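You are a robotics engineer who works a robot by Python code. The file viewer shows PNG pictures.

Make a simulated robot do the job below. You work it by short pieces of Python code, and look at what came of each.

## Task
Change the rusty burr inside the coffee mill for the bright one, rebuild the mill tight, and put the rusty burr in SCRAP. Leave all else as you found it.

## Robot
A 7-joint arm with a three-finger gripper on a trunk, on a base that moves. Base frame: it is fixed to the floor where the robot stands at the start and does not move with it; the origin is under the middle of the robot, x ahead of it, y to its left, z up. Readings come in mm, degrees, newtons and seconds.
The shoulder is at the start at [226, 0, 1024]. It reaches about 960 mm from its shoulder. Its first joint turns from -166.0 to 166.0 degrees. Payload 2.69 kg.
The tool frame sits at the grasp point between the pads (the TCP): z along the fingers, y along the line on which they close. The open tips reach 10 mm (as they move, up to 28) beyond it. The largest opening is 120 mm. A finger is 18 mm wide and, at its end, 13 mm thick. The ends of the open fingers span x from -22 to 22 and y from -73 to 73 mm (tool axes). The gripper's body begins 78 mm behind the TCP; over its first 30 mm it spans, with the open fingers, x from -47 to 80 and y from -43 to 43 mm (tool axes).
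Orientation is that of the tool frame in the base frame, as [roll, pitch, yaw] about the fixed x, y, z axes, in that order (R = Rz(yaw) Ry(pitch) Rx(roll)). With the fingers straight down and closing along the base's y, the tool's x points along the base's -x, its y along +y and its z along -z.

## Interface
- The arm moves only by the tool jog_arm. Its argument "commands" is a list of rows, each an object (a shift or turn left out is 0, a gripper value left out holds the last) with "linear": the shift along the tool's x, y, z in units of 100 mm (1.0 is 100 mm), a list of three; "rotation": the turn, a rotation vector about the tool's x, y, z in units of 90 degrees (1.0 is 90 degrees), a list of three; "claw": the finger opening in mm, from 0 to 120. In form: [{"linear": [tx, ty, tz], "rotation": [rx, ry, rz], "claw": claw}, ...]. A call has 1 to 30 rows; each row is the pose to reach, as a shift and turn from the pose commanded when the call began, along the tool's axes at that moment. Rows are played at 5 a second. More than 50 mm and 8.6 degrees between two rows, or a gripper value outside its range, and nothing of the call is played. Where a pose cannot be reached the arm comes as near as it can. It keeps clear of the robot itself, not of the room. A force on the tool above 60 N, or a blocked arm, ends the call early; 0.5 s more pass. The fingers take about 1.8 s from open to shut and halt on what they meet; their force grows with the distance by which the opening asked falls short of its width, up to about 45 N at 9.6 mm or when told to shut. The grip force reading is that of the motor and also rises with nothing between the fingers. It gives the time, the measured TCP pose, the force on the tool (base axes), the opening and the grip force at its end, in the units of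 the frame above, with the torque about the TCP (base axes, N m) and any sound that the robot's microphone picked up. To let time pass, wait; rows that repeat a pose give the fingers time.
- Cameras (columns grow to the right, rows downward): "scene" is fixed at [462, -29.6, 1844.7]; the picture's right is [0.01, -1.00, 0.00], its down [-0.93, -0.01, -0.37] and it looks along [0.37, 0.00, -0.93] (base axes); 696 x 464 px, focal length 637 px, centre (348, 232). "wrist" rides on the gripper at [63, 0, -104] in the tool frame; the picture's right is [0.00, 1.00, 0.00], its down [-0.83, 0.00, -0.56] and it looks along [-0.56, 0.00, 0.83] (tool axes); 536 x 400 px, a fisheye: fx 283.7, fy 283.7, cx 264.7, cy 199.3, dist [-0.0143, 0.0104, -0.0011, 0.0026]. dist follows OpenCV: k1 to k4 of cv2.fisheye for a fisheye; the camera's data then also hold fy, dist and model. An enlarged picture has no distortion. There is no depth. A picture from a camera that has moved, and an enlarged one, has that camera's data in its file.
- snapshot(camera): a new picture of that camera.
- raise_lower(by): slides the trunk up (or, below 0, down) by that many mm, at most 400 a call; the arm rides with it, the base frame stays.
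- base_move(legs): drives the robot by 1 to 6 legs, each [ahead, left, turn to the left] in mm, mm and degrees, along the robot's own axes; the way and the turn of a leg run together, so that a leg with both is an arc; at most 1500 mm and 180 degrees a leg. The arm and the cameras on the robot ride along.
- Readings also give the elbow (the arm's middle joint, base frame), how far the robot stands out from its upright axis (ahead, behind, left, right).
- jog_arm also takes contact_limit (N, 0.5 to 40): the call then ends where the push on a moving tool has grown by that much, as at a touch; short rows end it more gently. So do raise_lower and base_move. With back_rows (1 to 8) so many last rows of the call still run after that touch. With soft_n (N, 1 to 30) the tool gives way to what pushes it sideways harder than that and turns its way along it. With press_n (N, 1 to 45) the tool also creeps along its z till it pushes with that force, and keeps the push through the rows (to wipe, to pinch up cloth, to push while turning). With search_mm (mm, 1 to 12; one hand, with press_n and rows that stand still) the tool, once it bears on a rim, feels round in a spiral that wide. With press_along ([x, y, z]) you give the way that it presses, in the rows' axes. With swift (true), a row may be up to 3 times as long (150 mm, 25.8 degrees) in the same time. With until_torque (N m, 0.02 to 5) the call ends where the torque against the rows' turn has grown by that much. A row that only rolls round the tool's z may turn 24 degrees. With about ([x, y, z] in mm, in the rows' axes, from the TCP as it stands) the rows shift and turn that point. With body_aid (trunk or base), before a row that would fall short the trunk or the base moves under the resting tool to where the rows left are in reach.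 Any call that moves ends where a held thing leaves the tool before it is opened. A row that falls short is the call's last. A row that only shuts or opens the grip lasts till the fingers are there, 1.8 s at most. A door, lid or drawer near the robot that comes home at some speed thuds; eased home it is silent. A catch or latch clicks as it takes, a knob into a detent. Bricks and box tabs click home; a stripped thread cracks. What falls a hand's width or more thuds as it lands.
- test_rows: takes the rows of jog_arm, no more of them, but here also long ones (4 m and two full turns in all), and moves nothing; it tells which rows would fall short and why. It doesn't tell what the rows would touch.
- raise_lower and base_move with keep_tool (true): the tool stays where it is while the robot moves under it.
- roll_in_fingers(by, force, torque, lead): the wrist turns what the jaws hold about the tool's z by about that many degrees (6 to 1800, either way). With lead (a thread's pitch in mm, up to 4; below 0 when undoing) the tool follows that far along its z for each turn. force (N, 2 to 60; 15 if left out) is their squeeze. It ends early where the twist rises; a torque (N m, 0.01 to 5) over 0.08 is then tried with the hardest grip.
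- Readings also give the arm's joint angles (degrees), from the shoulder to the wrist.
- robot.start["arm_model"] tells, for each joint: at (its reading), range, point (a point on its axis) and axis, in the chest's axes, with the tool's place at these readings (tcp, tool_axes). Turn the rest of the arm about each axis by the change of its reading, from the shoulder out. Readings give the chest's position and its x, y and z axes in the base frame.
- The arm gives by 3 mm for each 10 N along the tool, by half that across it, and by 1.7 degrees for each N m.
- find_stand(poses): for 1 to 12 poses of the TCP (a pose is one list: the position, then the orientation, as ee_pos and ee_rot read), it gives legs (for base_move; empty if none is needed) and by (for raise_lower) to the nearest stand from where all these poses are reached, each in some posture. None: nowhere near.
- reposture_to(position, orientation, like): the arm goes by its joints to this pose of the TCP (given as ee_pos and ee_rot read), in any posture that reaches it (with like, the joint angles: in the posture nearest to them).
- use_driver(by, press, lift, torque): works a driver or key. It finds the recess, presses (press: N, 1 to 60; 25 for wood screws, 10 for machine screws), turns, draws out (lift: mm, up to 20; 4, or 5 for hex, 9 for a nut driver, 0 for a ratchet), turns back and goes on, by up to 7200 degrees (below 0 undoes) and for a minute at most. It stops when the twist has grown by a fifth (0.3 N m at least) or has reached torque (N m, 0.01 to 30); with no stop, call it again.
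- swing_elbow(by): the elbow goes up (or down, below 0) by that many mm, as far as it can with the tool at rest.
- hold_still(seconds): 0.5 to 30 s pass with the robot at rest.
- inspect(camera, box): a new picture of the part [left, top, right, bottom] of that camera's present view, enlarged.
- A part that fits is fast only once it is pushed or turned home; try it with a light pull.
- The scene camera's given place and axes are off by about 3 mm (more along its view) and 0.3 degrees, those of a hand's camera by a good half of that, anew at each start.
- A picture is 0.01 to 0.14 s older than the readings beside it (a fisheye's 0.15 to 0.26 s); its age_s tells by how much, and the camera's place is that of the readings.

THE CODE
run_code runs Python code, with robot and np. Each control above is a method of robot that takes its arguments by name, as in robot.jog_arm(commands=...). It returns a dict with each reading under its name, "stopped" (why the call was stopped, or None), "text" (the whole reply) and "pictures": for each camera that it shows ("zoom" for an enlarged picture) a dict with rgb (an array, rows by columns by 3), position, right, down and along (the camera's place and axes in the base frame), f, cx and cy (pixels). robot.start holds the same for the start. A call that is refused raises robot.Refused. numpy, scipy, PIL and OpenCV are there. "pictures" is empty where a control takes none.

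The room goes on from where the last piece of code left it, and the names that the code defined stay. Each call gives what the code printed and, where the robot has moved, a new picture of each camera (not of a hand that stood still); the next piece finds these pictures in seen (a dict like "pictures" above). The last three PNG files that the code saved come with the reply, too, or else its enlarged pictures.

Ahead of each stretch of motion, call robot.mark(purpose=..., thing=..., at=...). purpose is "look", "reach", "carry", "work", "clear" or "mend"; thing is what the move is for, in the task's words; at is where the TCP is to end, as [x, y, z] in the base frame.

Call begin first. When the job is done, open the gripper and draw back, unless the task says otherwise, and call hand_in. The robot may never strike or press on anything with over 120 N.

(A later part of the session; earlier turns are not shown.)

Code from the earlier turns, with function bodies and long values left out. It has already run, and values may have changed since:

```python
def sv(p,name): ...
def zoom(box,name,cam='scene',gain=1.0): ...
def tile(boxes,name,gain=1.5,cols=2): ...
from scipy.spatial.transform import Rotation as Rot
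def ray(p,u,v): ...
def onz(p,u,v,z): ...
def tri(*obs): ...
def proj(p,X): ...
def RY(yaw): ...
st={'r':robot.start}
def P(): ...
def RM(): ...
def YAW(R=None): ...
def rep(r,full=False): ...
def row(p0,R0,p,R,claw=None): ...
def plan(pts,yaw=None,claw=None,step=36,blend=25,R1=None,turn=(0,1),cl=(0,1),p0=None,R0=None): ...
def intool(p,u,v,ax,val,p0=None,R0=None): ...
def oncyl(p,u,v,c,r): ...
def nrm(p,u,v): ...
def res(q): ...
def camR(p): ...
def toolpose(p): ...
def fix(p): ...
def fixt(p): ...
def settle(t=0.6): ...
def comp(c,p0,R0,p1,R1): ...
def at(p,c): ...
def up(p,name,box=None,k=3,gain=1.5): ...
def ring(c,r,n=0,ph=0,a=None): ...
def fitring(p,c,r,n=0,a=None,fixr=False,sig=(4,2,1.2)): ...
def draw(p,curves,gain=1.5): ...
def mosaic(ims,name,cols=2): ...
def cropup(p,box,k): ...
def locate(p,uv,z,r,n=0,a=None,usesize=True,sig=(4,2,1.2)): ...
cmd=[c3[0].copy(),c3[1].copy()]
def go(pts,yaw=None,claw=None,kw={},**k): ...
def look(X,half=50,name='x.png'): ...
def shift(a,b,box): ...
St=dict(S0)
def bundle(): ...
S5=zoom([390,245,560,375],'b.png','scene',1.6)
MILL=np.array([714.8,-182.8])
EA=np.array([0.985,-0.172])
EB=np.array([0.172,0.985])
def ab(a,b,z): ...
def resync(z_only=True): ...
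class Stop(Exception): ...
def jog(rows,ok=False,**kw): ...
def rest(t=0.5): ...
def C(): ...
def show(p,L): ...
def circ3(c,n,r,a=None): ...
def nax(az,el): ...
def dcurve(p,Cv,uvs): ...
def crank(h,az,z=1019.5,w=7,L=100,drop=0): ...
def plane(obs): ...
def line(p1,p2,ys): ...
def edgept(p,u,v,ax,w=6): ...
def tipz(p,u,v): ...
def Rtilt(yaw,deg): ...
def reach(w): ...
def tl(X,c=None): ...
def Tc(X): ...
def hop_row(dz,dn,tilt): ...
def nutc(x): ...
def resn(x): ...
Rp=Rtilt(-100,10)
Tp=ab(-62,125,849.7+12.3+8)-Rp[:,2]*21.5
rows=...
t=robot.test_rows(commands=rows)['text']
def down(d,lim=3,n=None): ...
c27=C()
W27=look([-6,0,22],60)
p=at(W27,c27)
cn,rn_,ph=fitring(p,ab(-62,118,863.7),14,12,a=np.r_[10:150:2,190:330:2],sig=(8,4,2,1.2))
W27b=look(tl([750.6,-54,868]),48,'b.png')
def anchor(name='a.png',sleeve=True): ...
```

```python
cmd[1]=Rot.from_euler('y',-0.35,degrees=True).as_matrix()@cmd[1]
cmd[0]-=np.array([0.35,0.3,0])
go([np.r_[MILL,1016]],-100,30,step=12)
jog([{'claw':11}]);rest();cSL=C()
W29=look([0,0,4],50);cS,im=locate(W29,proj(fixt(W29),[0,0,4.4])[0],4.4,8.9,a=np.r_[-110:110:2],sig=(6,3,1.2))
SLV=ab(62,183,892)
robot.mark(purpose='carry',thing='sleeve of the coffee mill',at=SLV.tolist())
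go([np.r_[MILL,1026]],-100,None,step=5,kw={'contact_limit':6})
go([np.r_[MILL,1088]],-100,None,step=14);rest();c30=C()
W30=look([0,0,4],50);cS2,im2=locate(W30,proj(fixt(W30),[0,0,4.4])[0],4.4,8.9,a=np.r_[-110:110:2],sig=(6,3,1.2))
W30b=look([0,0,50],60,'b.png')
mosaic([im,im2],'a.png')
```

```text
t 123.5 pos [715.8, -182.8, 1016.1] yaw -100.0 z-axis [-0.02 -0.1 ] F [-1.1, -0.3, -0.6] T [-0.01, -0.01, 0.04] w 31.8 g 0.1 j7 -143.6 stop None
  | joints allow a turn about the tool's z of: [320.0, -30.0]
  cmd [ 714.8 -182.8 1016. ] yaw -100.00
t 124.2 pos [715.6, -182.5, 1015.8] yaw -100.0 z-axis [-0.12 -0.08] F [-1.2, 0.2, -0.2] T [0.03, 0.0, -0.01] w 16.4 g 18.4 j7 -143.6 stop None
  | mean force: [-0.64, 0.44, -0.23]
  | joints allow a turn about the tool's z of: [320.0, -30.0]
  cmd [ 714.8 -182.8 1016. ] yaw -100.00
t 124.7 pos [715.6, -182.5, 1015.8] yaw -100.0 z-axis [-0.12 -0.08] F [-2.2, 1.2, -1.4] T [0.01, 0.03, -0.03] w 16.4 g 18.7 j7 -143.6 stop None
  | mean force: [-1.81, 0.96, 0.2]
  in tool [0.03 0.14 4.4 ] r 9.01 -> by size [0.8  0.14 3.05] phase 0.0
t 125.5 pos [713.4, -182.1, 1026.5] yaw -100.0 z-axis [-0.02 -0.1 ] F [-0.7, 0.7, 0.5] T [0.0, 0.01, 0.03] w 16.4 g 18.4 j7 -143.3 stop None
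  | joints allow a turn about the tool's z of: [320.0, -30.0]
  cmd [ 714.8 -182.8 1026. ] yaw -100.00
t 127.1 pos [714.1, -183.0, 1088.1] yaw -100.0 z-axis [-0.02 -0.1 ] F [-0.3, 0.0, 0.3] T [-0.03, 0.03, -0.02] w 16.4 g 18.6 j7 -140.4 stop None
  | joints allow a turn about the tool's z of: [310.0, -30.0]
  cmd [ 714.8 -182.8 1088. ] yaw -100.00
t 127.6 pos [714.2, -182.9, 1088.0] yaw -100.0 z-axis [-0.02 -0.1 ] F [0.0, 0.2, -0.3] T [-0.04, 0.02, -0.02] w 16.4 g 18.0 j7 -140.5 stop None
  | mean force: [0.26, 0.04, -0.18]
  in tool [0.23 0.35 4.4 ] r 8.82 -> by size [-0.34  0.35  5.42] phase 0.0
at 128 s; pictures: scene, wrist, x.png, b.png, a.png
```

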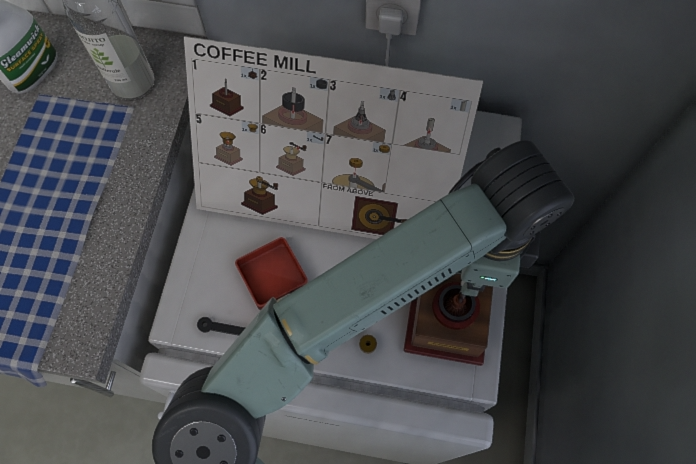

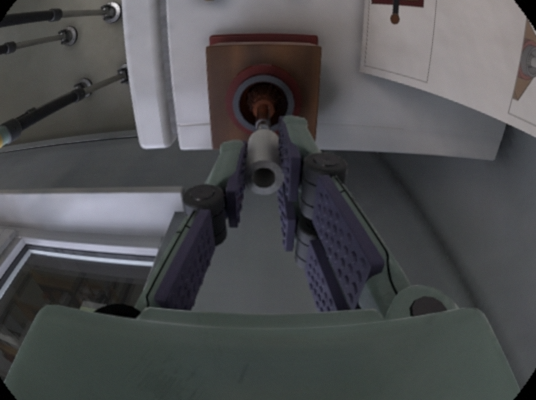

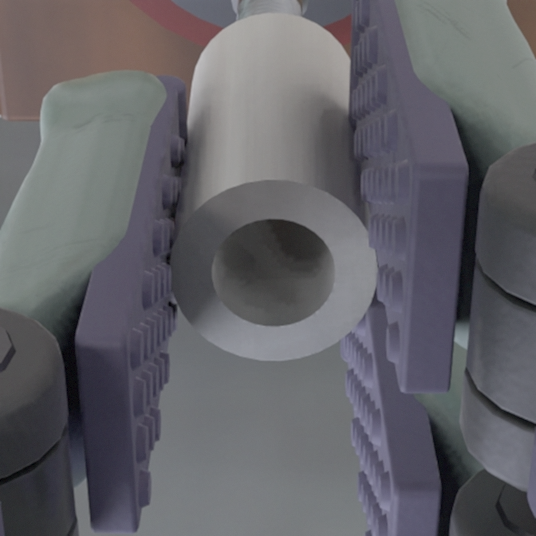

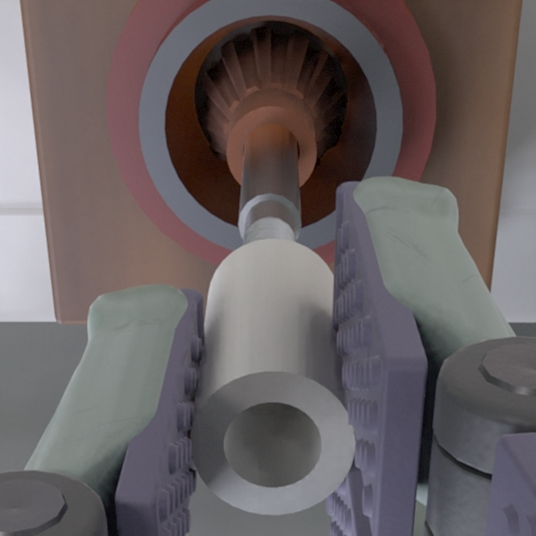

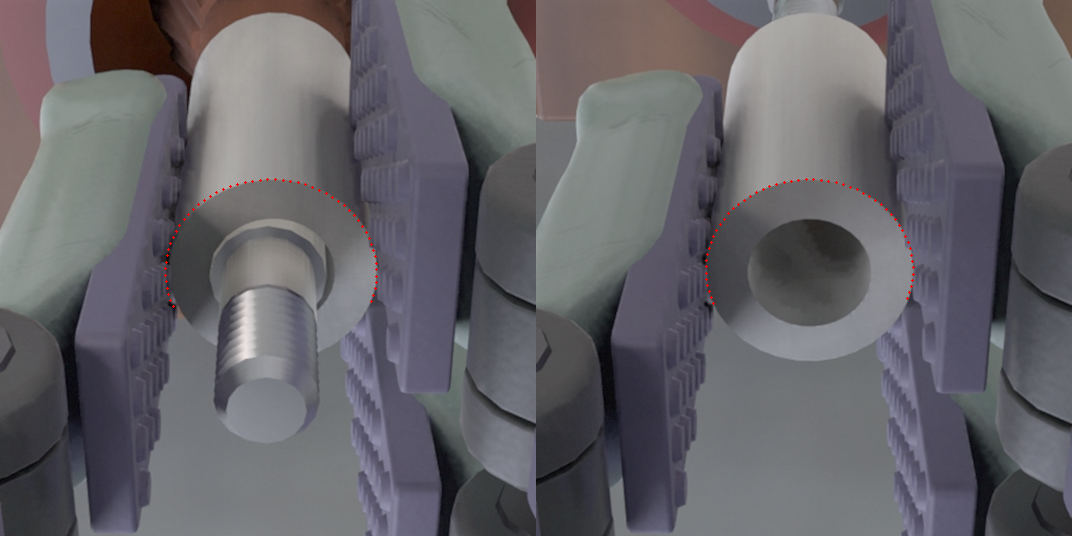

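```python
rows=plan([cmd[0]+[0,0,14],ab(62,183,1075),ab(62,183,900)],-100,None,blend=60,step=38,p0=cmd[0],R0=cmd[1])
t=robot.test_rows(commands=rows)['text'];print(len(rows),t);assert 'every row' in t
jog(rows)
down(15,2.0,10)
W31=look([0,0,22],75,'a.png')
S15=zoom([432,284,477,319],'b.png','scene',2.0)
S15b=zoom([390,245,560,375],'y.png','scene',1.6);print(shift(S5,S15b,(200,360,400,440)))
```

```text
13 every row is in reach
t 130.6 pos [809.0, -13.8, 898.9] yaw -100.0 z-axis [-0.02 -0.1 ] F [-0.1, -0.7, -0.1] T [0.0, -0.02, -0.03] w 16.4 g 18.7 j7 -121.5 stop None
  | joints allow a turn about the tool's z of: [290.0, -50.0]
  cmd [807.35 -13.21 900.  ] yaw -100.00
t 132.2 pos [806.9, -13.7, 894.6] yaw -100.0 z-axis [-0.02 -0.1 ] F [0.2, -0.7, 0.5] T [0.01, 0.0, -0.02] w 16.4 g 18.3 j7 -121.6 stop stopped in row 6: the force on the tool changed by as much as was asked; the commanded pose now lies on the row's line, as far along as the tool got
  | joints allow a turn about the tool's z of: [290.0, -50.0]
  | stopped in row 6: the force on the tool changed by as much as was asked; the commanded pose now lies on the row's line, as far along as the tool got
  (cmd not updated)
  resync [807.75 -13.56 894.96] -> [807.35 -13.21 894.96]
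(array([ 0.15, -0.03]), 0.997040867805481)
at 132 s; pictures: scene, wrist, a.png, b.png, y.png
```

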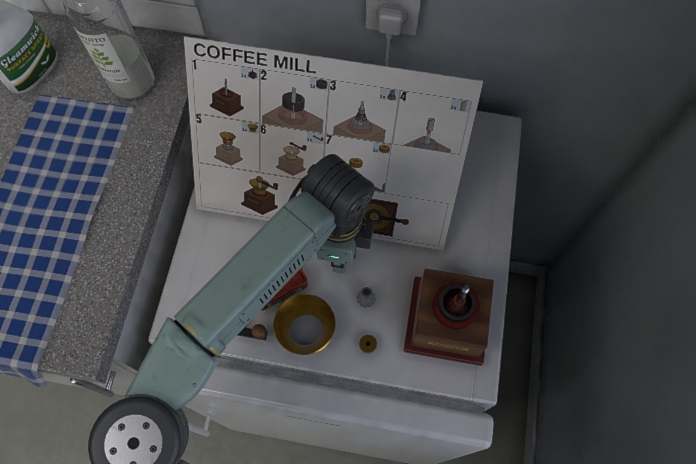

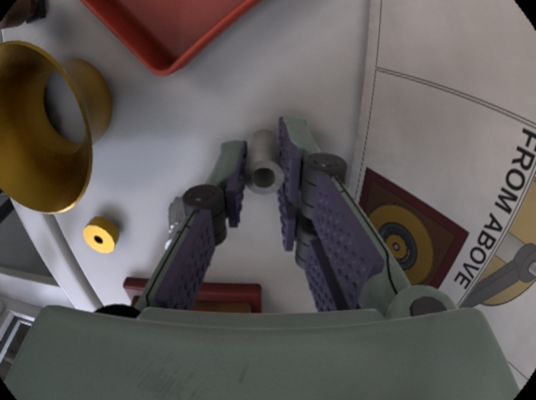

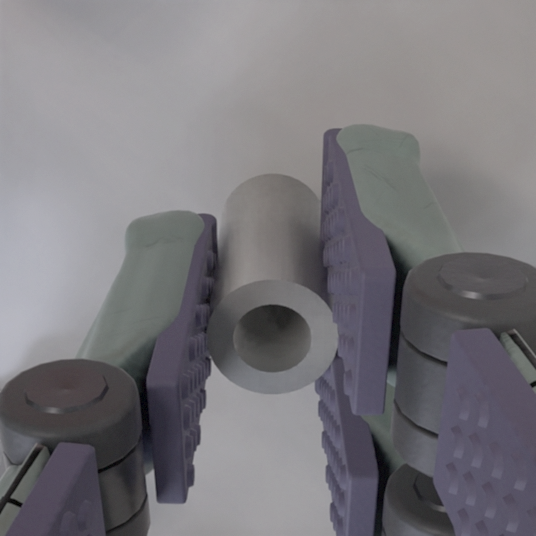

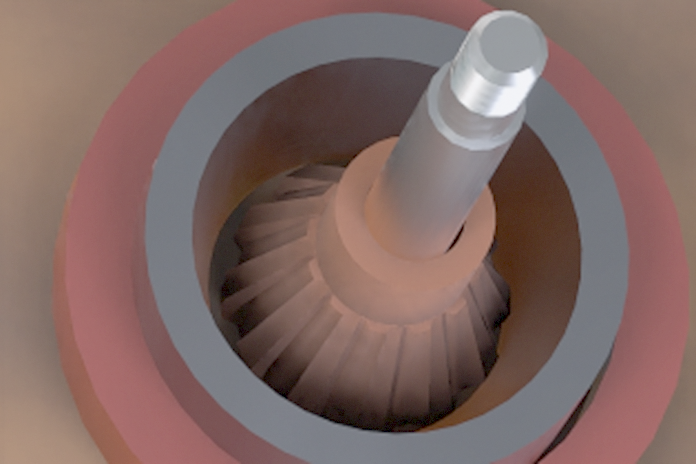

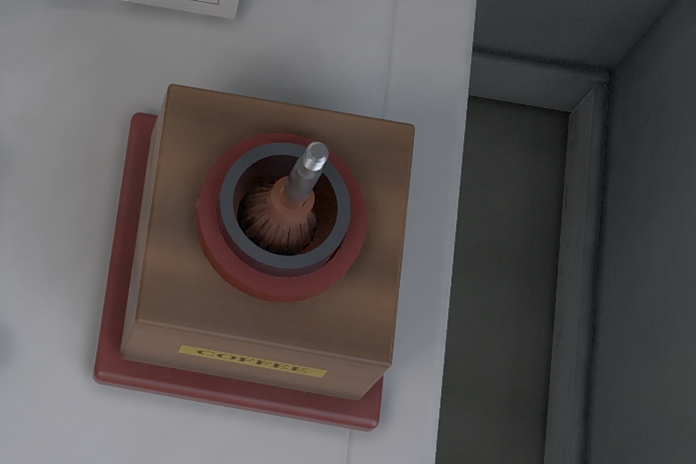

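```python
cSLV=C()
Sb=fix(zoom([348,282,386,311],'y.png','scene',1.6));A27=at(W27b,c27)
ims=[]
for p in (A27,Sb):
    g=onz(A27,303,330,886.5)
    c_,r_,_=fitring(p,g,5.3,sig=(6,3,1.2));c2_,r2_,_=fitring(p,c_,8,sig=(3,1.2));print(c_,r_,c2_,r2_);ims.append(draw(p,[ring(c_,r_),ring(c2_,r2_),ring(c2_-[0,0,12],8),ring(c2_-[0,0,36],15)]))
p=fix(S15);c_,r_,_=fitring(p,np.r_[MILL,971.6],8,a=np.r_[20:280:2],sig=(3,1.2));print('rusty top',c_,r_);ims.append(draw(p,[ring(c_,r_),ring(c_-[0,0,12],8)],2))
mosaic(ims,'b.png')
robot.mark(purpose='clear',thing='sleeve of the coffee mill',at=(cmd[0]+[0,0,40]).tolist())
jog([{'claw':w} for w in (18,24,31)])
robot.mark(purpose='reach',thing='rusty burr',at=[*MILL,989])
go([cmd[0]+[0,0,170],np.r_[MILL,1082],np.r_[MILL,1012]],-100,None,blend=40,step=38);rest();c32=C()
W32=look(tl(np.r_[MILL,985]),62);p=at(W32,c32)
c_,r_,_=fitring(p,np.r_[MILL,971.6],8,a=np.r_[-30:190:2],sig=(5,3,1.2));print('rusty top',c_-np.r_[MILL,0],r_)
c2_,r2_,_=fitring(p,np.r_[MILL,959],20.8,a=np.r_[-30:190:2],sig=(5,3,1.2));print('ring',c2_-np.r_[MILL,0],r2_)
W32b=look(tl(np.r_[MILL,1028]),30);pb=at(W32b,c32);c3_,r3_,_=fitring(pb,np.r_[c_[:2],1032],3,sig=(6,3,1.2));print('shaft',c3_-np.r_[MILL,0],r3_)
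mosaic([draw(p,[ring(c_,r_),ring(c2_,r2_)],1.8),draw(pb,[ring(c3_,r3_)])],'a.png')
```

```text
[748.62 -53.22 886.5 ] 5.232516060807898 [748.6  -53.21 886.5 ] 8.366473104305395
[750.15 -53.7  886.5 ] 5.360009839855658 [750.17 -53.71 886.5 ] 8.505479855139338
rusty top [ 714.19 -182.69  971.6 ] 8.554220993682348
t 133.3 pos [806.9, -13.7, 894.6] yaw -100.0 z-axis [-0.02 -0.1 ] F [0.8, 0.7, 0.0] T [0.0, 0.0, 0.01] w 30.9 g 0.1 j7 -121.6 stop None
  | mean force: [-0.02, 0.0, 0.17]
  | joints allow a turn about the tool's z of: [290.0, -50.0]
  cmd [807.35 -13.21 894.96] yaw -100.00
t 136.8 pos [716.0, -183.8, 1013.0] yaw -100.0 z-axis [-0.02 -0.1 ] F [0.7, 0.6, 0.7] T [0.01, 0.0, -0.01] w 30.9 g 0.0 j7 -143.4 stop None
  | joints allow a turn about the tool's z of: [320.0, -30.0]
  cmd [ 714.8 -182.8 1012. ] yaw -100.00
t 137.3 pos [715.5, -183.7, 1013.0] yaw -100.0 z-axis [-0.02 -0.1 ] F [-0.1, 0.3, 0.0] T [-0.03, 0.01, -0.02] w 30.9 g 0.0 j7 -143.5 stop None
  | mean force: [0.01, 0.04, 0.11]
rusty top [ -0.28   3.14 971.6 ] 8.49593531185861
ring [ -0.63   1.19 959.  ] 20.615226101325106
shaft [  -1.1     2.51 1032.  ] 2.957525865954321
at 137 s; pictures: scene, wrist, b.png, x.png, a.png
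```

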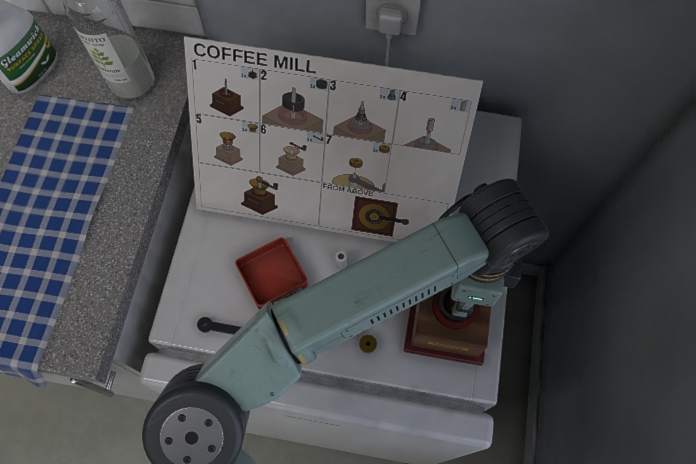

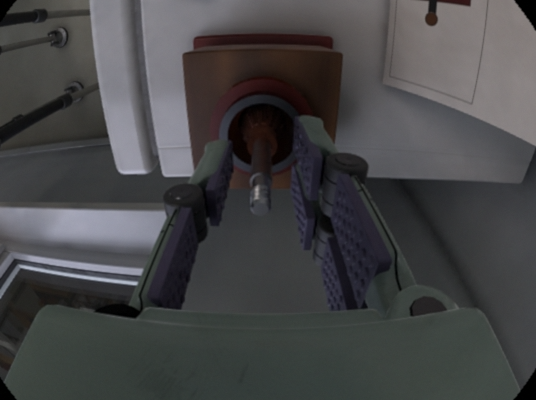

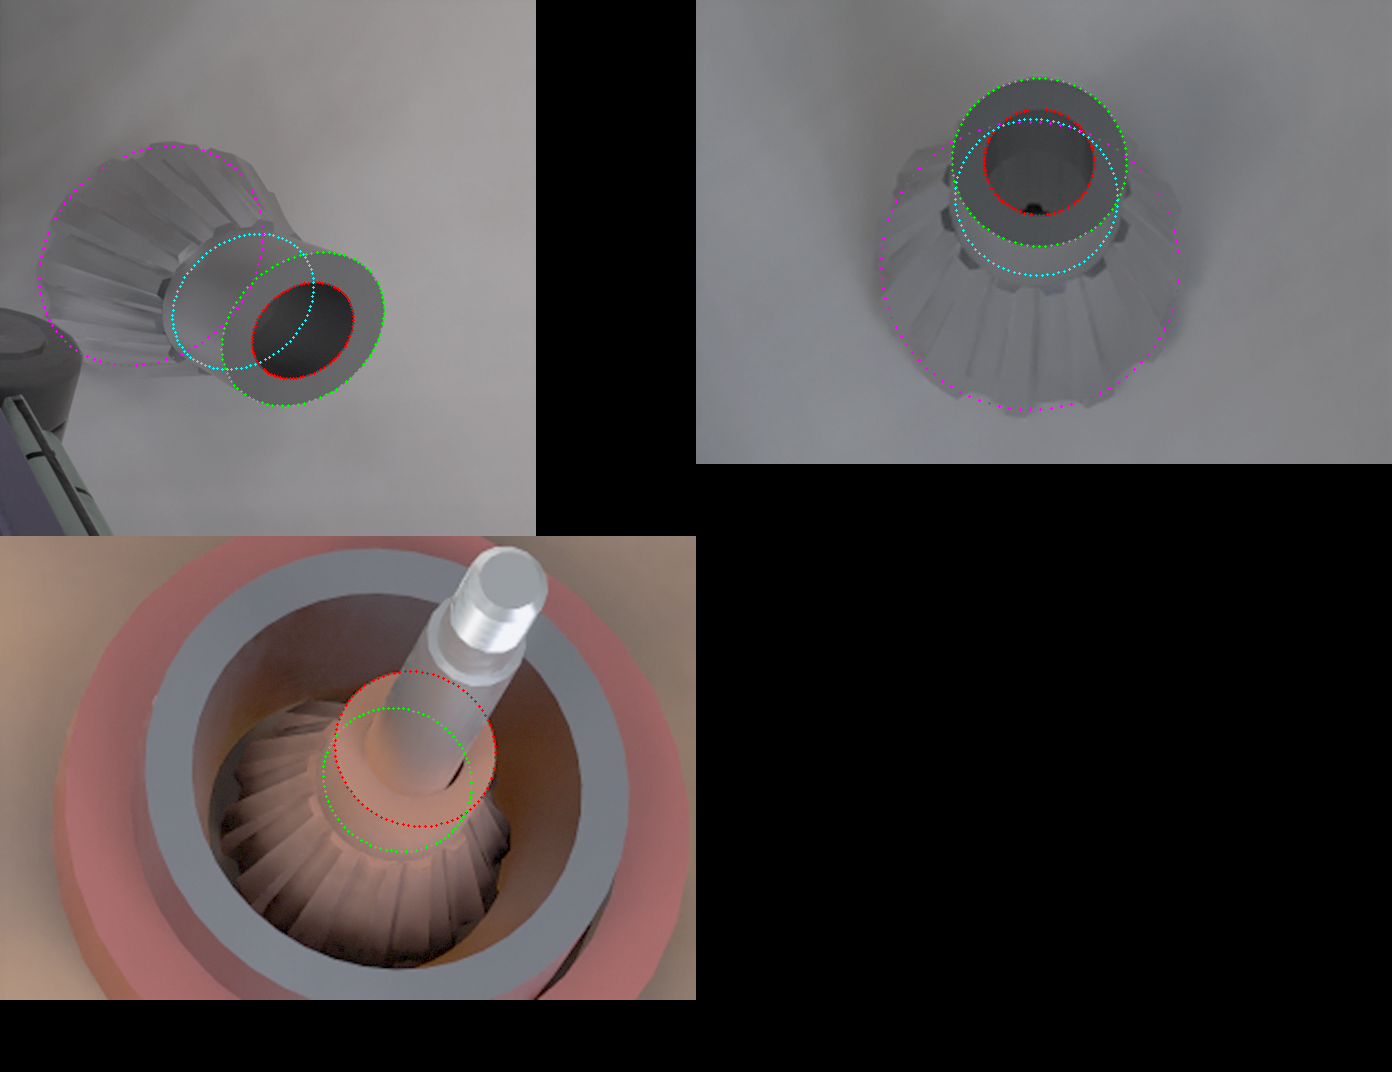

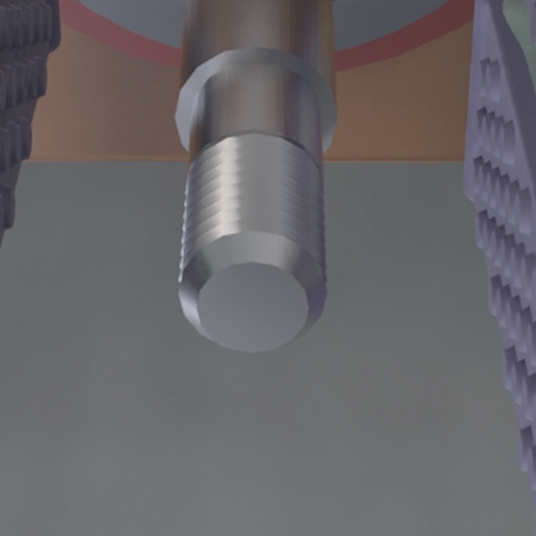

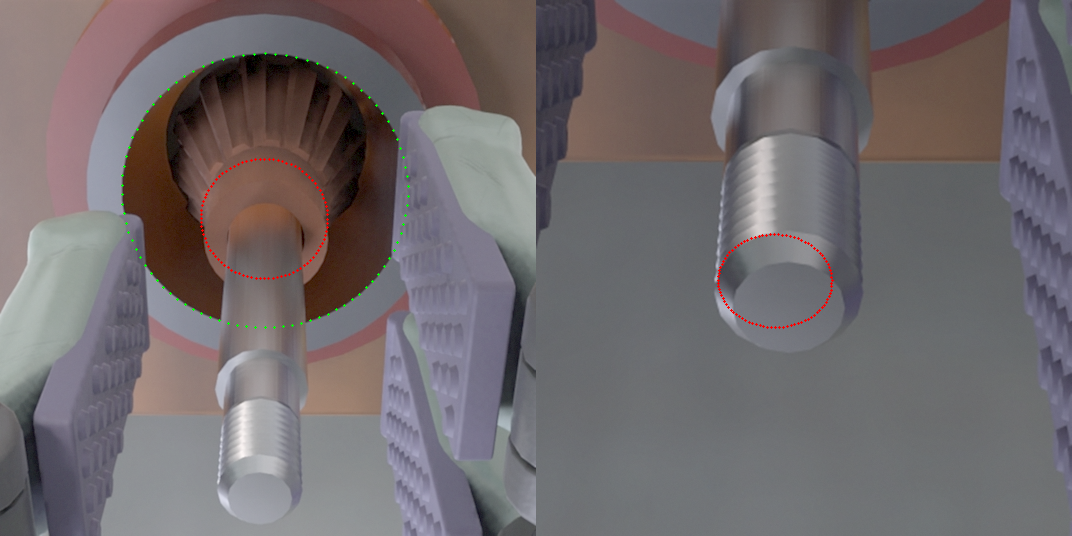

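```python
def boxedge(c=None):
    c=c or C();w=look(tl(ab(0,45,934),c),100);p=at(w,c);o=[]
    for a in (-35,-15,15,35):
        u,v=proj(p,ab(a,51.3,934))[0];X=onz(*edgept(p,int(u),int(v),1,5),934);o.append((X[:2]-MILL)@EB)
    e=[]
    for a in (-51,51):
        u,v=proj(p,ab(a,35,934))[0];X=onz(*edgept(p,int(u),int(v),0,7),934);e.append((X[:2]-MILL)@EA)
    print('  box left edge b',np.round(o,2),'front/back a',np.round(e,2),'mid %.2f width %.2f'%(np.mean(e),e[1]-e[0]));return w
def shaft(w,uv,c=None,z=1032,r=3,a=None):
    p=at(w,c or C());c_,r_,_=fitring(p,onz(p,*uv,z),r,a=a,sig=(2,1.2));d=c_[:2]-MILL;print('  shaft z',z,'offset',d,'(a %.2f b %.2f) r %.2f'%(d@EA,d@EB,r_));return d,draw(p,[ring(c_,r_,a=a)])
d,im=shaft(W32b,(252,308));boxedge()
cmd[0]+=np.array([0.5,-0.4,0.8])
go([np.r_[MILL,989]],-100,None,step=8,kw={'contact_limit':4})
jog([{'claw':w} for w in (22,15,9.5)]);rest();cBU=C()
W33=look(tl(np.r_[MILL,990]),72,'b.png');boxedge()
W33b=look([0,0,19],45,'a.png')
```

```text
shaft z 1032 offset [-0.71  0.74] (a -0.83 b 0.60) r 2.92
  box left edge b [51.5  51.57 51.68 51.7 ] front/back a [-51.97  50.4 ] mid -0.78 width 102.37
t 138.7 pos [714.6, -181.7, 989.5] yaw -100.0 z-axis [-0.02 -0.1 ] F [-0.1, -1.3, 0.7] T [-0.01, 0.01, -0.01] w 30.9 g 0.1 j7 -144.4 stop None
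  | joints allow a turn about the tool's z of: [320.0, -30.0]
  cmd [ 714.8 -182.8  989. ] yaw -100.00
t 140.1 pos [714.5, -181.8, 989.4] yaw -100.0 z-axis [-0.02 -0.1 ] F [-0.3, -0.1, 1.0] T [-0.03, 0.02, 0.03] w 15.4 g 26.0 j7 -144.4 stop None
  | mean force: [0.05, -0.17, 0.04]
  | joints allow a turn about the tool's z of: [320.0, -30.0]
  cmd [ 714.8 -182.8  989. ] yaw -100.00
t 140.6 pos [714.5, -181.8, 989.4] yaw -100.0 z-axis [-0.02 -0.1 ] F [-0.9, 0.0, -0.5] T [-0.01, -0.01, 0.0] w 15.4 g 25.7 j7 -144.4 stop None
  | mean force: [-0.39, -0.02, 0.0]
  box left edge b [51.14 51.15 51.2  51.21] front/back a [-51.33  51.33] mid 0.00 width 102.65
at 141 s; pictures: scene, wrist, b.png, x.png, a.png
```

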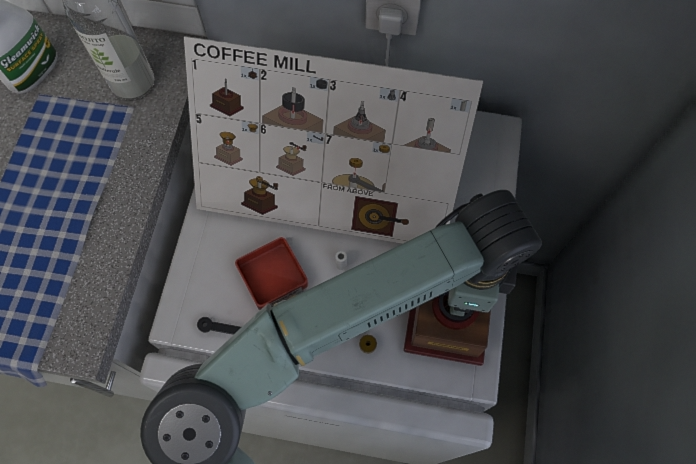

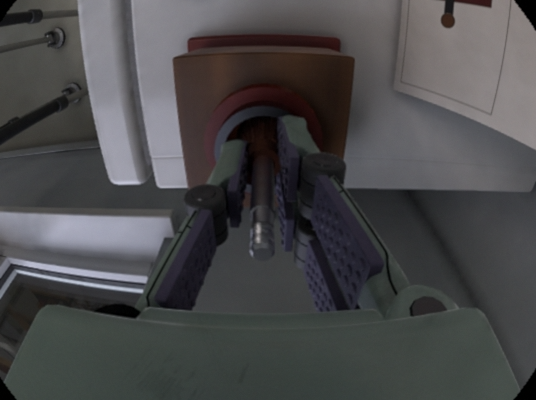

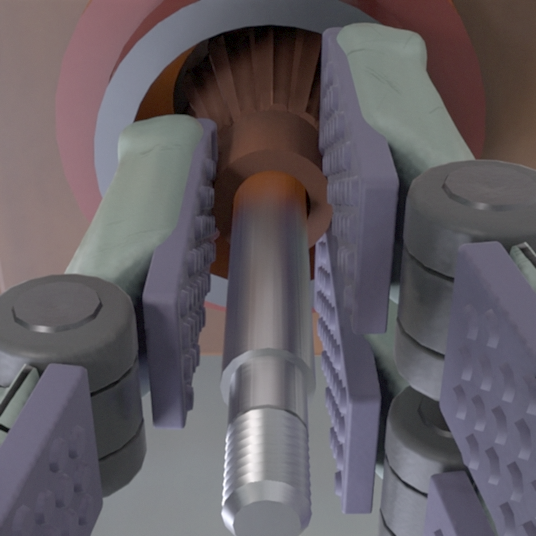

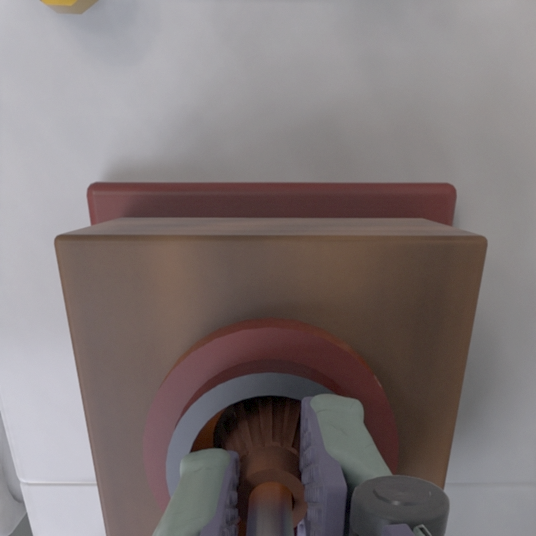

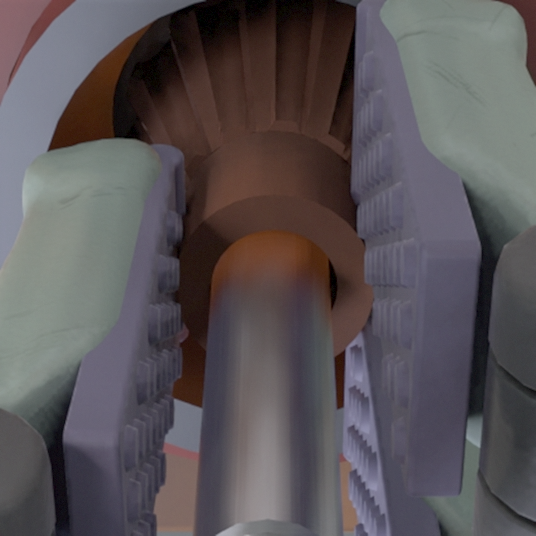

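```python
FSt=fix(St)
cor=np.array([onz(FSt,*uv,876) for uv in [(243,48),(351,232),(141,347),(40,153)]]);print(cor,cor.mean(0))
TRAY=cor.mean(0)
robot.mark(purpose='carry',thing='rusty burr',at=[TRAY[0],TRAY[1],906])
go([np.r_[MILL,1100]],-100,None,step=10,kw={'contact_limit':6});rest();c34=C()
boxedge()
W34=look([0,0,19],45);cB,im=locate(W34,proj(fixt(W34),[0,0.3,17.4])[0],17.4,5.35,sig=(5,3,1.2))
W34b=look([0,0,50],60,'b.png');mosaic([im],'a.png')
```

```text
[[846.61  83.08 876.  ]
 [772.45  38.84 876.  ]
 [727.18 115.16 876.  ]
 [802.91 158.38 876.  ]] [787.29  98.86 876.  ]
t 145.9 pos [715.1, -183.3, 1099.3] yaw -100.0 z-axis [-0.02 -0.1 ] F [-0.1, 0.6, -0.8] T [0.01, -0.01, 0.02] w 15.4 g 25.6 j7 -139.9 stop None
  | joints allow a turn about the tool's z of: [310.0, -30.0]
  cmd [ 714.8 -182.8 1100. ] yaw -100.00
t 146.4 pos [715.1, -183.3, 1099.3] yaw -100.0 z-axis [-0.02 -0.1 ] F [0.2, -0.1, -1.3] T [0.0, -0.02, 0.01] w 15.4 g 25.3 j7 -139.9 stop None
  | mean force: [0.12, -0.36, -0.41]
  box left edge b [51.69 51.76 51.8  51.84] front/back a [-51.48  51.59] mid 0.05 width 103.06
  in tool [ 0.12  0.37 17.4 ] r 5.25 -> by size [-1.04  0.38 19.7 ] phase 0.0
at 146 s; pictures: scene, wrist, x.png, b.png, a.png
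```

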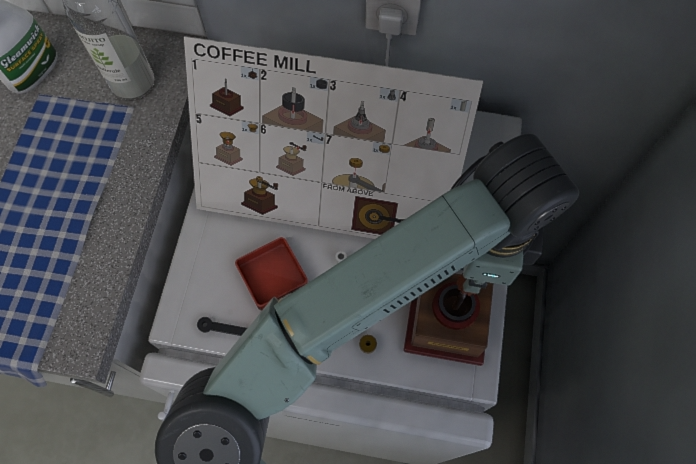

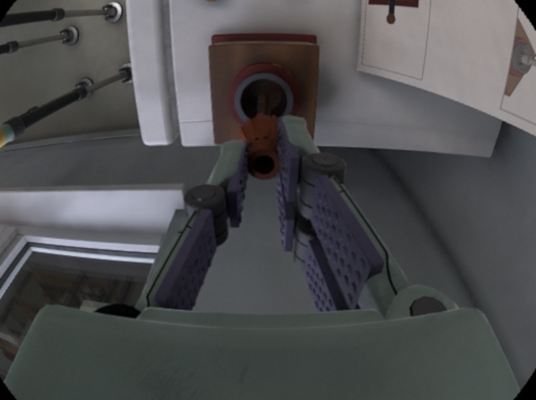

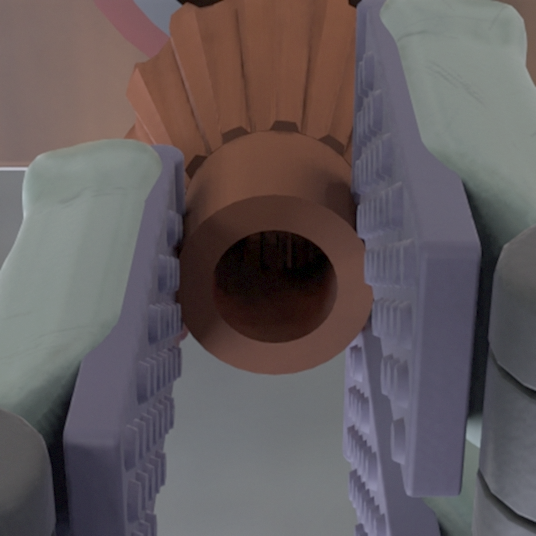

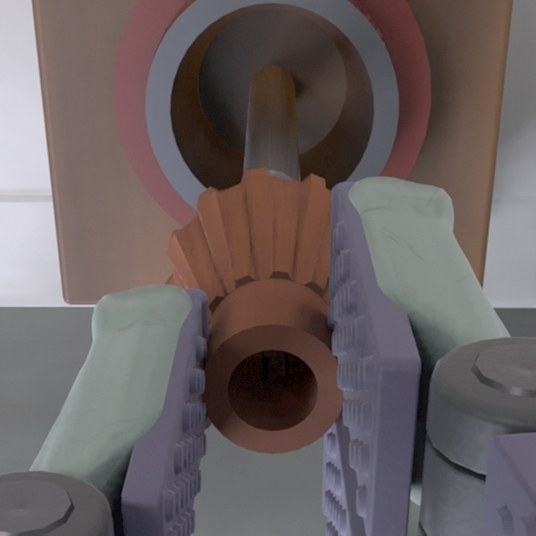

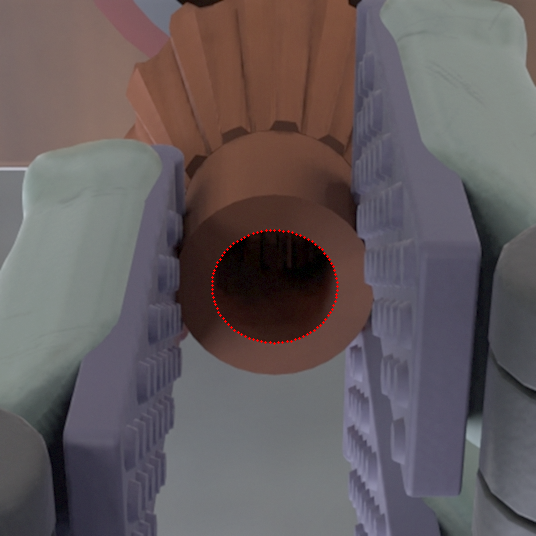

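```python
rows=plan([cmd[0]+[0,0,14],np.r_[TRAY[:2],1075],np.r_[TRAY[:2],914]],-100,None,blend=70,step=38,p0=cmd[0],R0=cmd[1])
t=robot.test_rows(commands=rows)['text'];print(len(rows),t);assert 'every row' in t
jog(rows)
r=down(15,2.0,10)
W35=look([0,0,30],90,'a.png')
```

```text
16 every row is in reach
t 150.0 pos [787.0, 98.6, 912.2] yaw -99.9 z-axis [-0.02 -0.1 ] F [-0.6, 0.7, -0.3] T [0.01, 0.02, -0.01] w 15.4 g 25.7 j7 -111.9 stop None
  | joints allow a turn about the tool's z of: [280.0, -60.0]
  cmd [787.29  98.86 914.  ] yaw -100.00
t 151.6 pos [787.5, 98.7, 907.7] yaw -100.0 z-axis [-0.02 -0.1 ] F [0.4, 0.1, 0.1] T [0.01, 0.01, 0.05] w 15.4 g 25.1 j7 -111.9 stop stopped in row 5: the force on the tool changed by as much as was asked; the commanded pose now lies on the row's line, as far along as the tool got
  | joints allow a turn about the tool's z of: [280.0, -70.0]
  | stopped in row 5: the force on the tool changed by as much as was asked; the commanded pose now lies on the row's line, as far along as the tool got
  (cmd not updated)
  resync [787.69  98.75 907.65] -> [787.29  98.86 907.65]
at 152 s; pictures: scene, wrist, a.png
```

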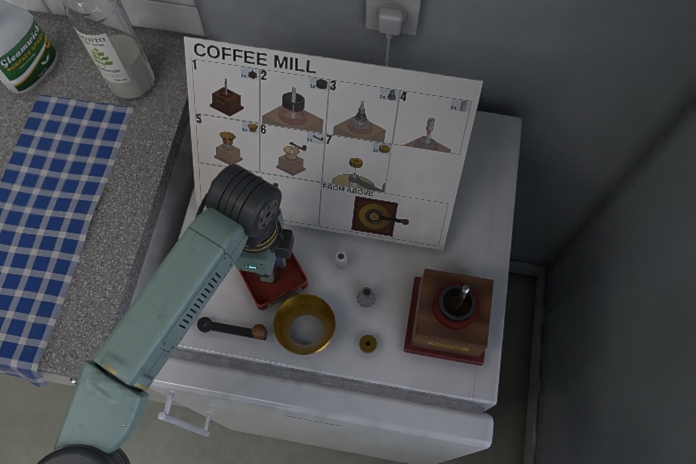

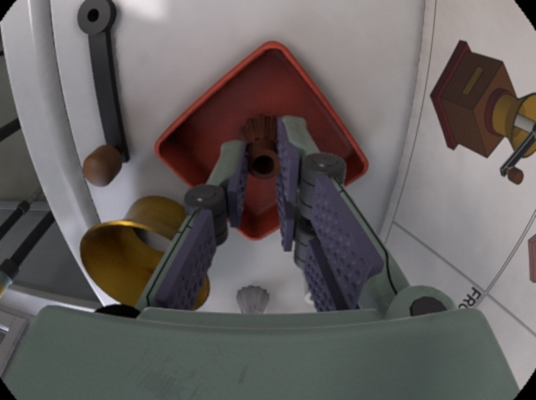

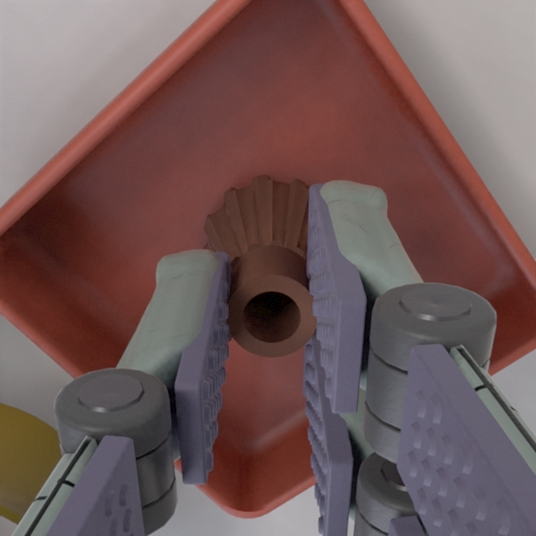

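```python
robot.mark(purpose='clear',thing='rusty burr',at=(cmd[0]+[0,0,40]).tolist())
jog([{'claw':w} for w in (18,25,32)])
BB=np.array([749.8,-53.6])
robot.mark(purpose='reach',thing='bright burr',at=[*BB,904])
go([cmd[0]+[0,0,62],np.r_[BB,965],np.r_[BB,922]],-100,None,blend=30,step=32);rest();c36=C()
W36=look(tl(np.r_[BB,886.5]),42);z_=tl(np.r_[BB,886.5])[2]
cB,im=locate(W36,proj(fixt(W36),[0,0,z_])[0],z_,5.25,sig=(12,6,3,1.2),usesize=False)
cB2,im2=locate(W36,proj(fixt(W36),cB)[0],z_,8.4,sig=(3,1.2))
cB3,im3=locate(W34,proj(fixt(W34),[0.12,0.37,17.4])[0],17.4,8.4,a=np.r_[-60:60:2,120:240:2],sig=(3,1.2))
mosaic([im,im2,im3],'a.png')
```

```text
t 152.7 pos [787.5, 98.7, 907.7] yaw -100.0 z-axis [-0.02 -0.1 ] F [0.4, -0.6, 0.2] T [-0.01, 0.01, 0.01] w 31.6 g 0.1 j7 -111.9 stop None
  | mean force: [0.35, 0.02, 0.36]
  | joints allow a turn about the tool's z of: [280.0, -70.0]
  cmd [787.29  98.86 907.65] yaw -100.00
t 155.2 pos [750.0, -53.8, 922.9] yaw -100.0 z-axis [-0.12 -0.08] F [0.7, -0.4, -0.1] T [0.0, -0.01, 0.01] w 31.6 g 0.0 j7 -132.3 stop None
  | joints allow a turn about the tool's z of: [300.0, -40.0]
  cmd [749.8 -53.6 922. ] yaw -100.00
t 155.7 pos [750.0, -53.4, 923.2] yaw -100.0 z-axis [-0.02 -0.1 ] F [0.9, -0.9, 0.6] T [-0.03, 0.0, -0.01] w 31.6 g 0.2 j7 -132.3 stop None
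  | mean force: [0.11, 0.08, 0.06]
  in tool [ 0.    1.17 35.5 ] r 5.24 -> by size [-0.14  1.17 35.83] phase 0.0
  in tool [ 0.01  1.17 35.5 ] r 8.35 -> by size [-0.35  1.17 36.29] phase 0.0
  in tool [ 0.13  0.38 17.4 ] r 8.38 -> by size [-0.01  0.38 17.68] phase 0.0
at 156 s; pictures: scene, wrist, x.png, a.png
```

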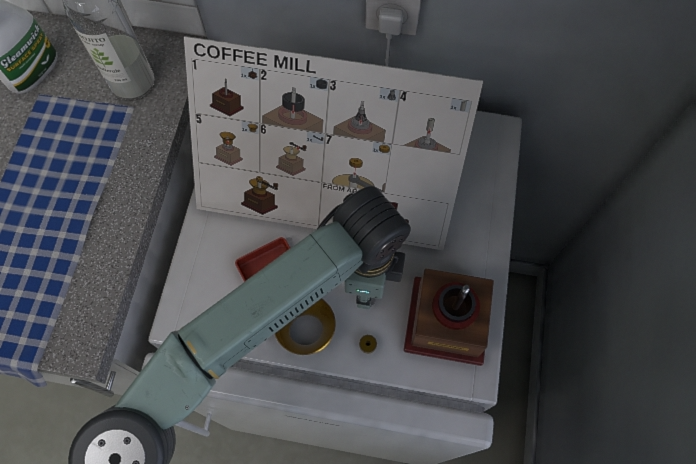

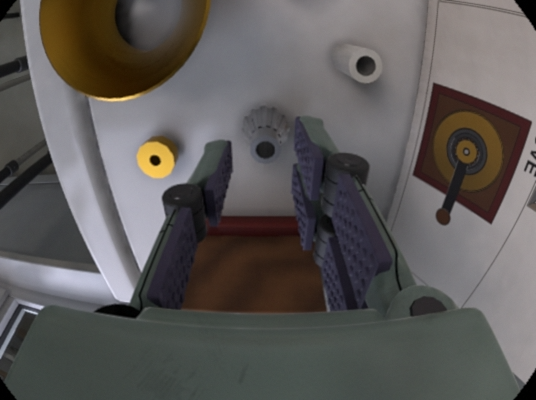

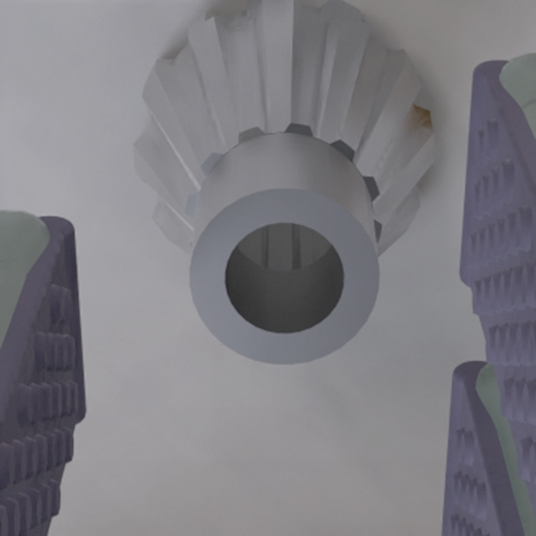

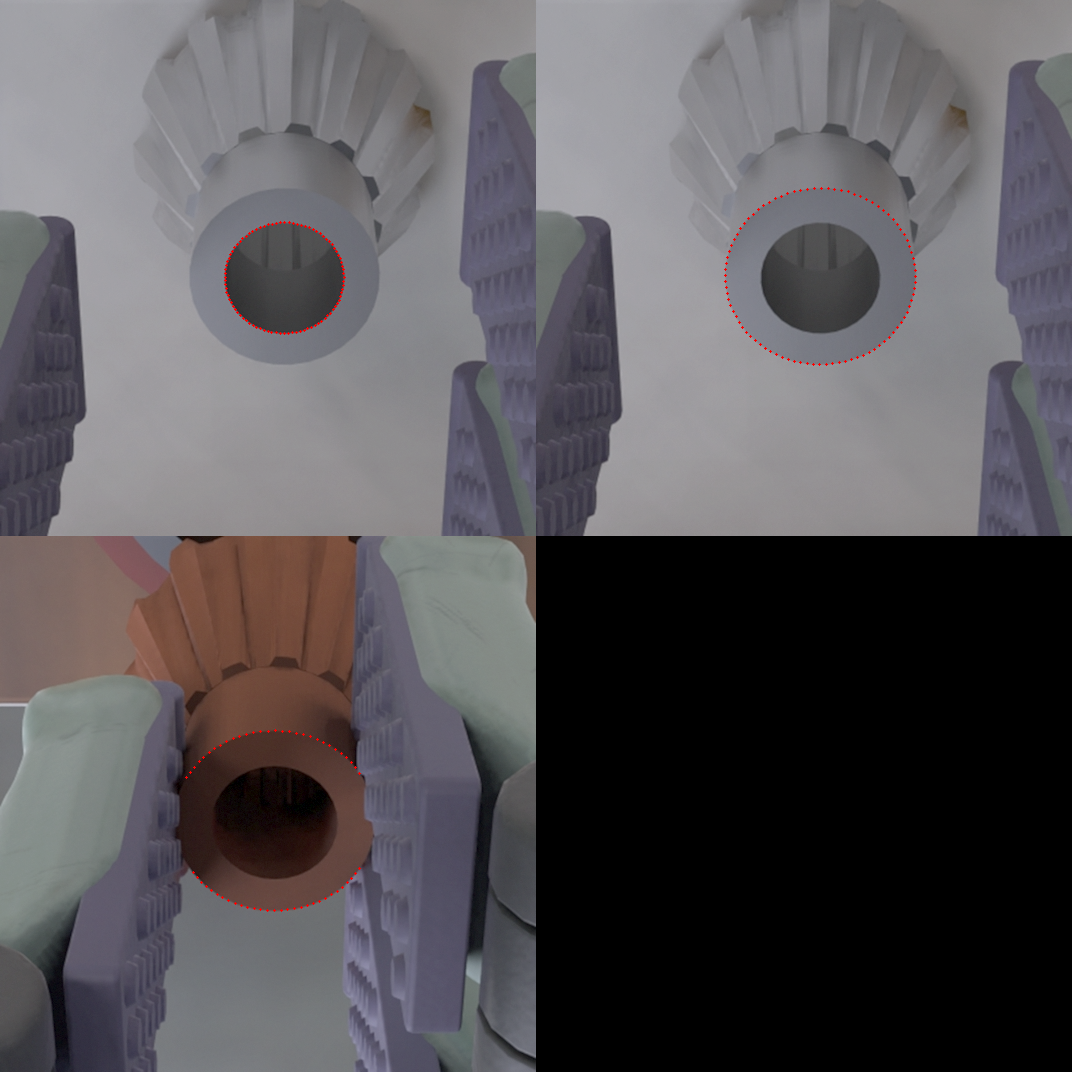

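```python
go([cmd[0]+cmd[1]@np.array([-0.3,0.8,18.6])],-100,None,step=8)
jog([{'claw':w} for w in (22,15,9.5)]);print('grip z',cmd[0])
assert 14<st['r']['width']<17
robot.mark(purpose='carry',thing='bright burr',at=[*MILL,989])
go([np.r_[cmd[0][:2],1112],np.r_[MILL,1112],np.r_[MILL,1094]],-100,None,blend=55,step=36);rest();c37=C()
boxedge()
W37=look([0,0,19],45);cB,im=locate(W37,proj(fixt(W37),[0,0.3,17.4])[0],17.4,5.25,sig=(5,3,1.2),usesize=False)
cB3,im3=locate(W37,proj(fixt(W37),cB)[0],17.4,8.4,a=np.r_[-60:60:2,120:240:2],sig=(3,1.2))
W37b=look([0,0,50],60)
def ringoff(w,c):
    p=at(w,c);c2_,r2_,_=fitring(p,np.r_[MILL,959],20.7,a=np.r_[-30:190:2],sig=(6,3,1.2));d=c2_[:2]-MILL;print('  ring a %.2f b %.2f r %.2f'%(d@EA,d@EB,r2_));return np.array([d@EA,d@EB])
ringoff(W34b,c34);ringoff(W37b,c37)
mosaic([im,im3,draw(W34b,[]),draw(W37b,[])],'a.png')
```

```text
t 157.0 pos [749.8, -52.6, 904.1] yaw -100.0 z-axis [-0.02 -0.1 ] F [0.0, 0.2, 0.1] T [0.0, 0.0, 0.01] w 31.6 g 0.1 j7 -132.6 stop None
  | joints allow a turn about the tool's z of: [300.0, -40.0]
  cmd [750.54 -54.03 903.4 ] yaw -100.00
t 158.3 pos [749.9, -52.7, 904.1] yaw -100.0 z-axis [-0.02 -0.1 ] F [0.2, 0.2, -0.1] T [-0.01, 0.03, 0.02] w 15.6 g 24.9 j7 -132.6 stop None
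  | mean force: [0.06, -0.09, -0.21]
  | joints allow a turn about the tool's z of: [300.0, -40.0]
  cmd [750.54 -54.03 903.4 ] yaw -100.00
grip z [750.54 -54.03 903.4 ]
t 161.4 pos [715.3, -183.5, 1095.1] yaw -100.0 z-axis [-0.02 -0.1 ] F [0.6, -0.2, -0.4] T [-0.03, -0.01, -0.01] w 15.6 g 24.8 j7 -140.0 stop None
  | joints allow a turn about the tool's z of: [310.0, -30.0]
  cmd [ 714.8 -182.8 1094. ] yaw -100.00
t 161.9 pos [715.2, -183.4, 1095.1] yaw -100.0 z-axis [-0.02 -0.1 ] F [0.4, 0.2, -0.9] T [0.03, 0.01, -0.03] w 15.6 g 24.9 j7 -140.0 stop None
  | mean force: [-0.09, 0.13, -0.95]
  box left edge b [51.5  51.34 51.38 51.47] front/back a [-51.36  51.09] mid -0.14 width 102.45
  in tool [-0.1   0.42 17.4 ] r 5.26 -> by size [ 0.07  0.42 17.07] phase 0.0
  in tool [-0.12  0.42 17.4 ] r 8.39 -> by size [-0.23  0.43 17.61] phase 0.0
  ring a 0.06 b 0.84 r 20.77
  ring a -0.12 b 0.72 r 20.64
at 162 s; pictures: scene, wrist, x.png, a.png
```

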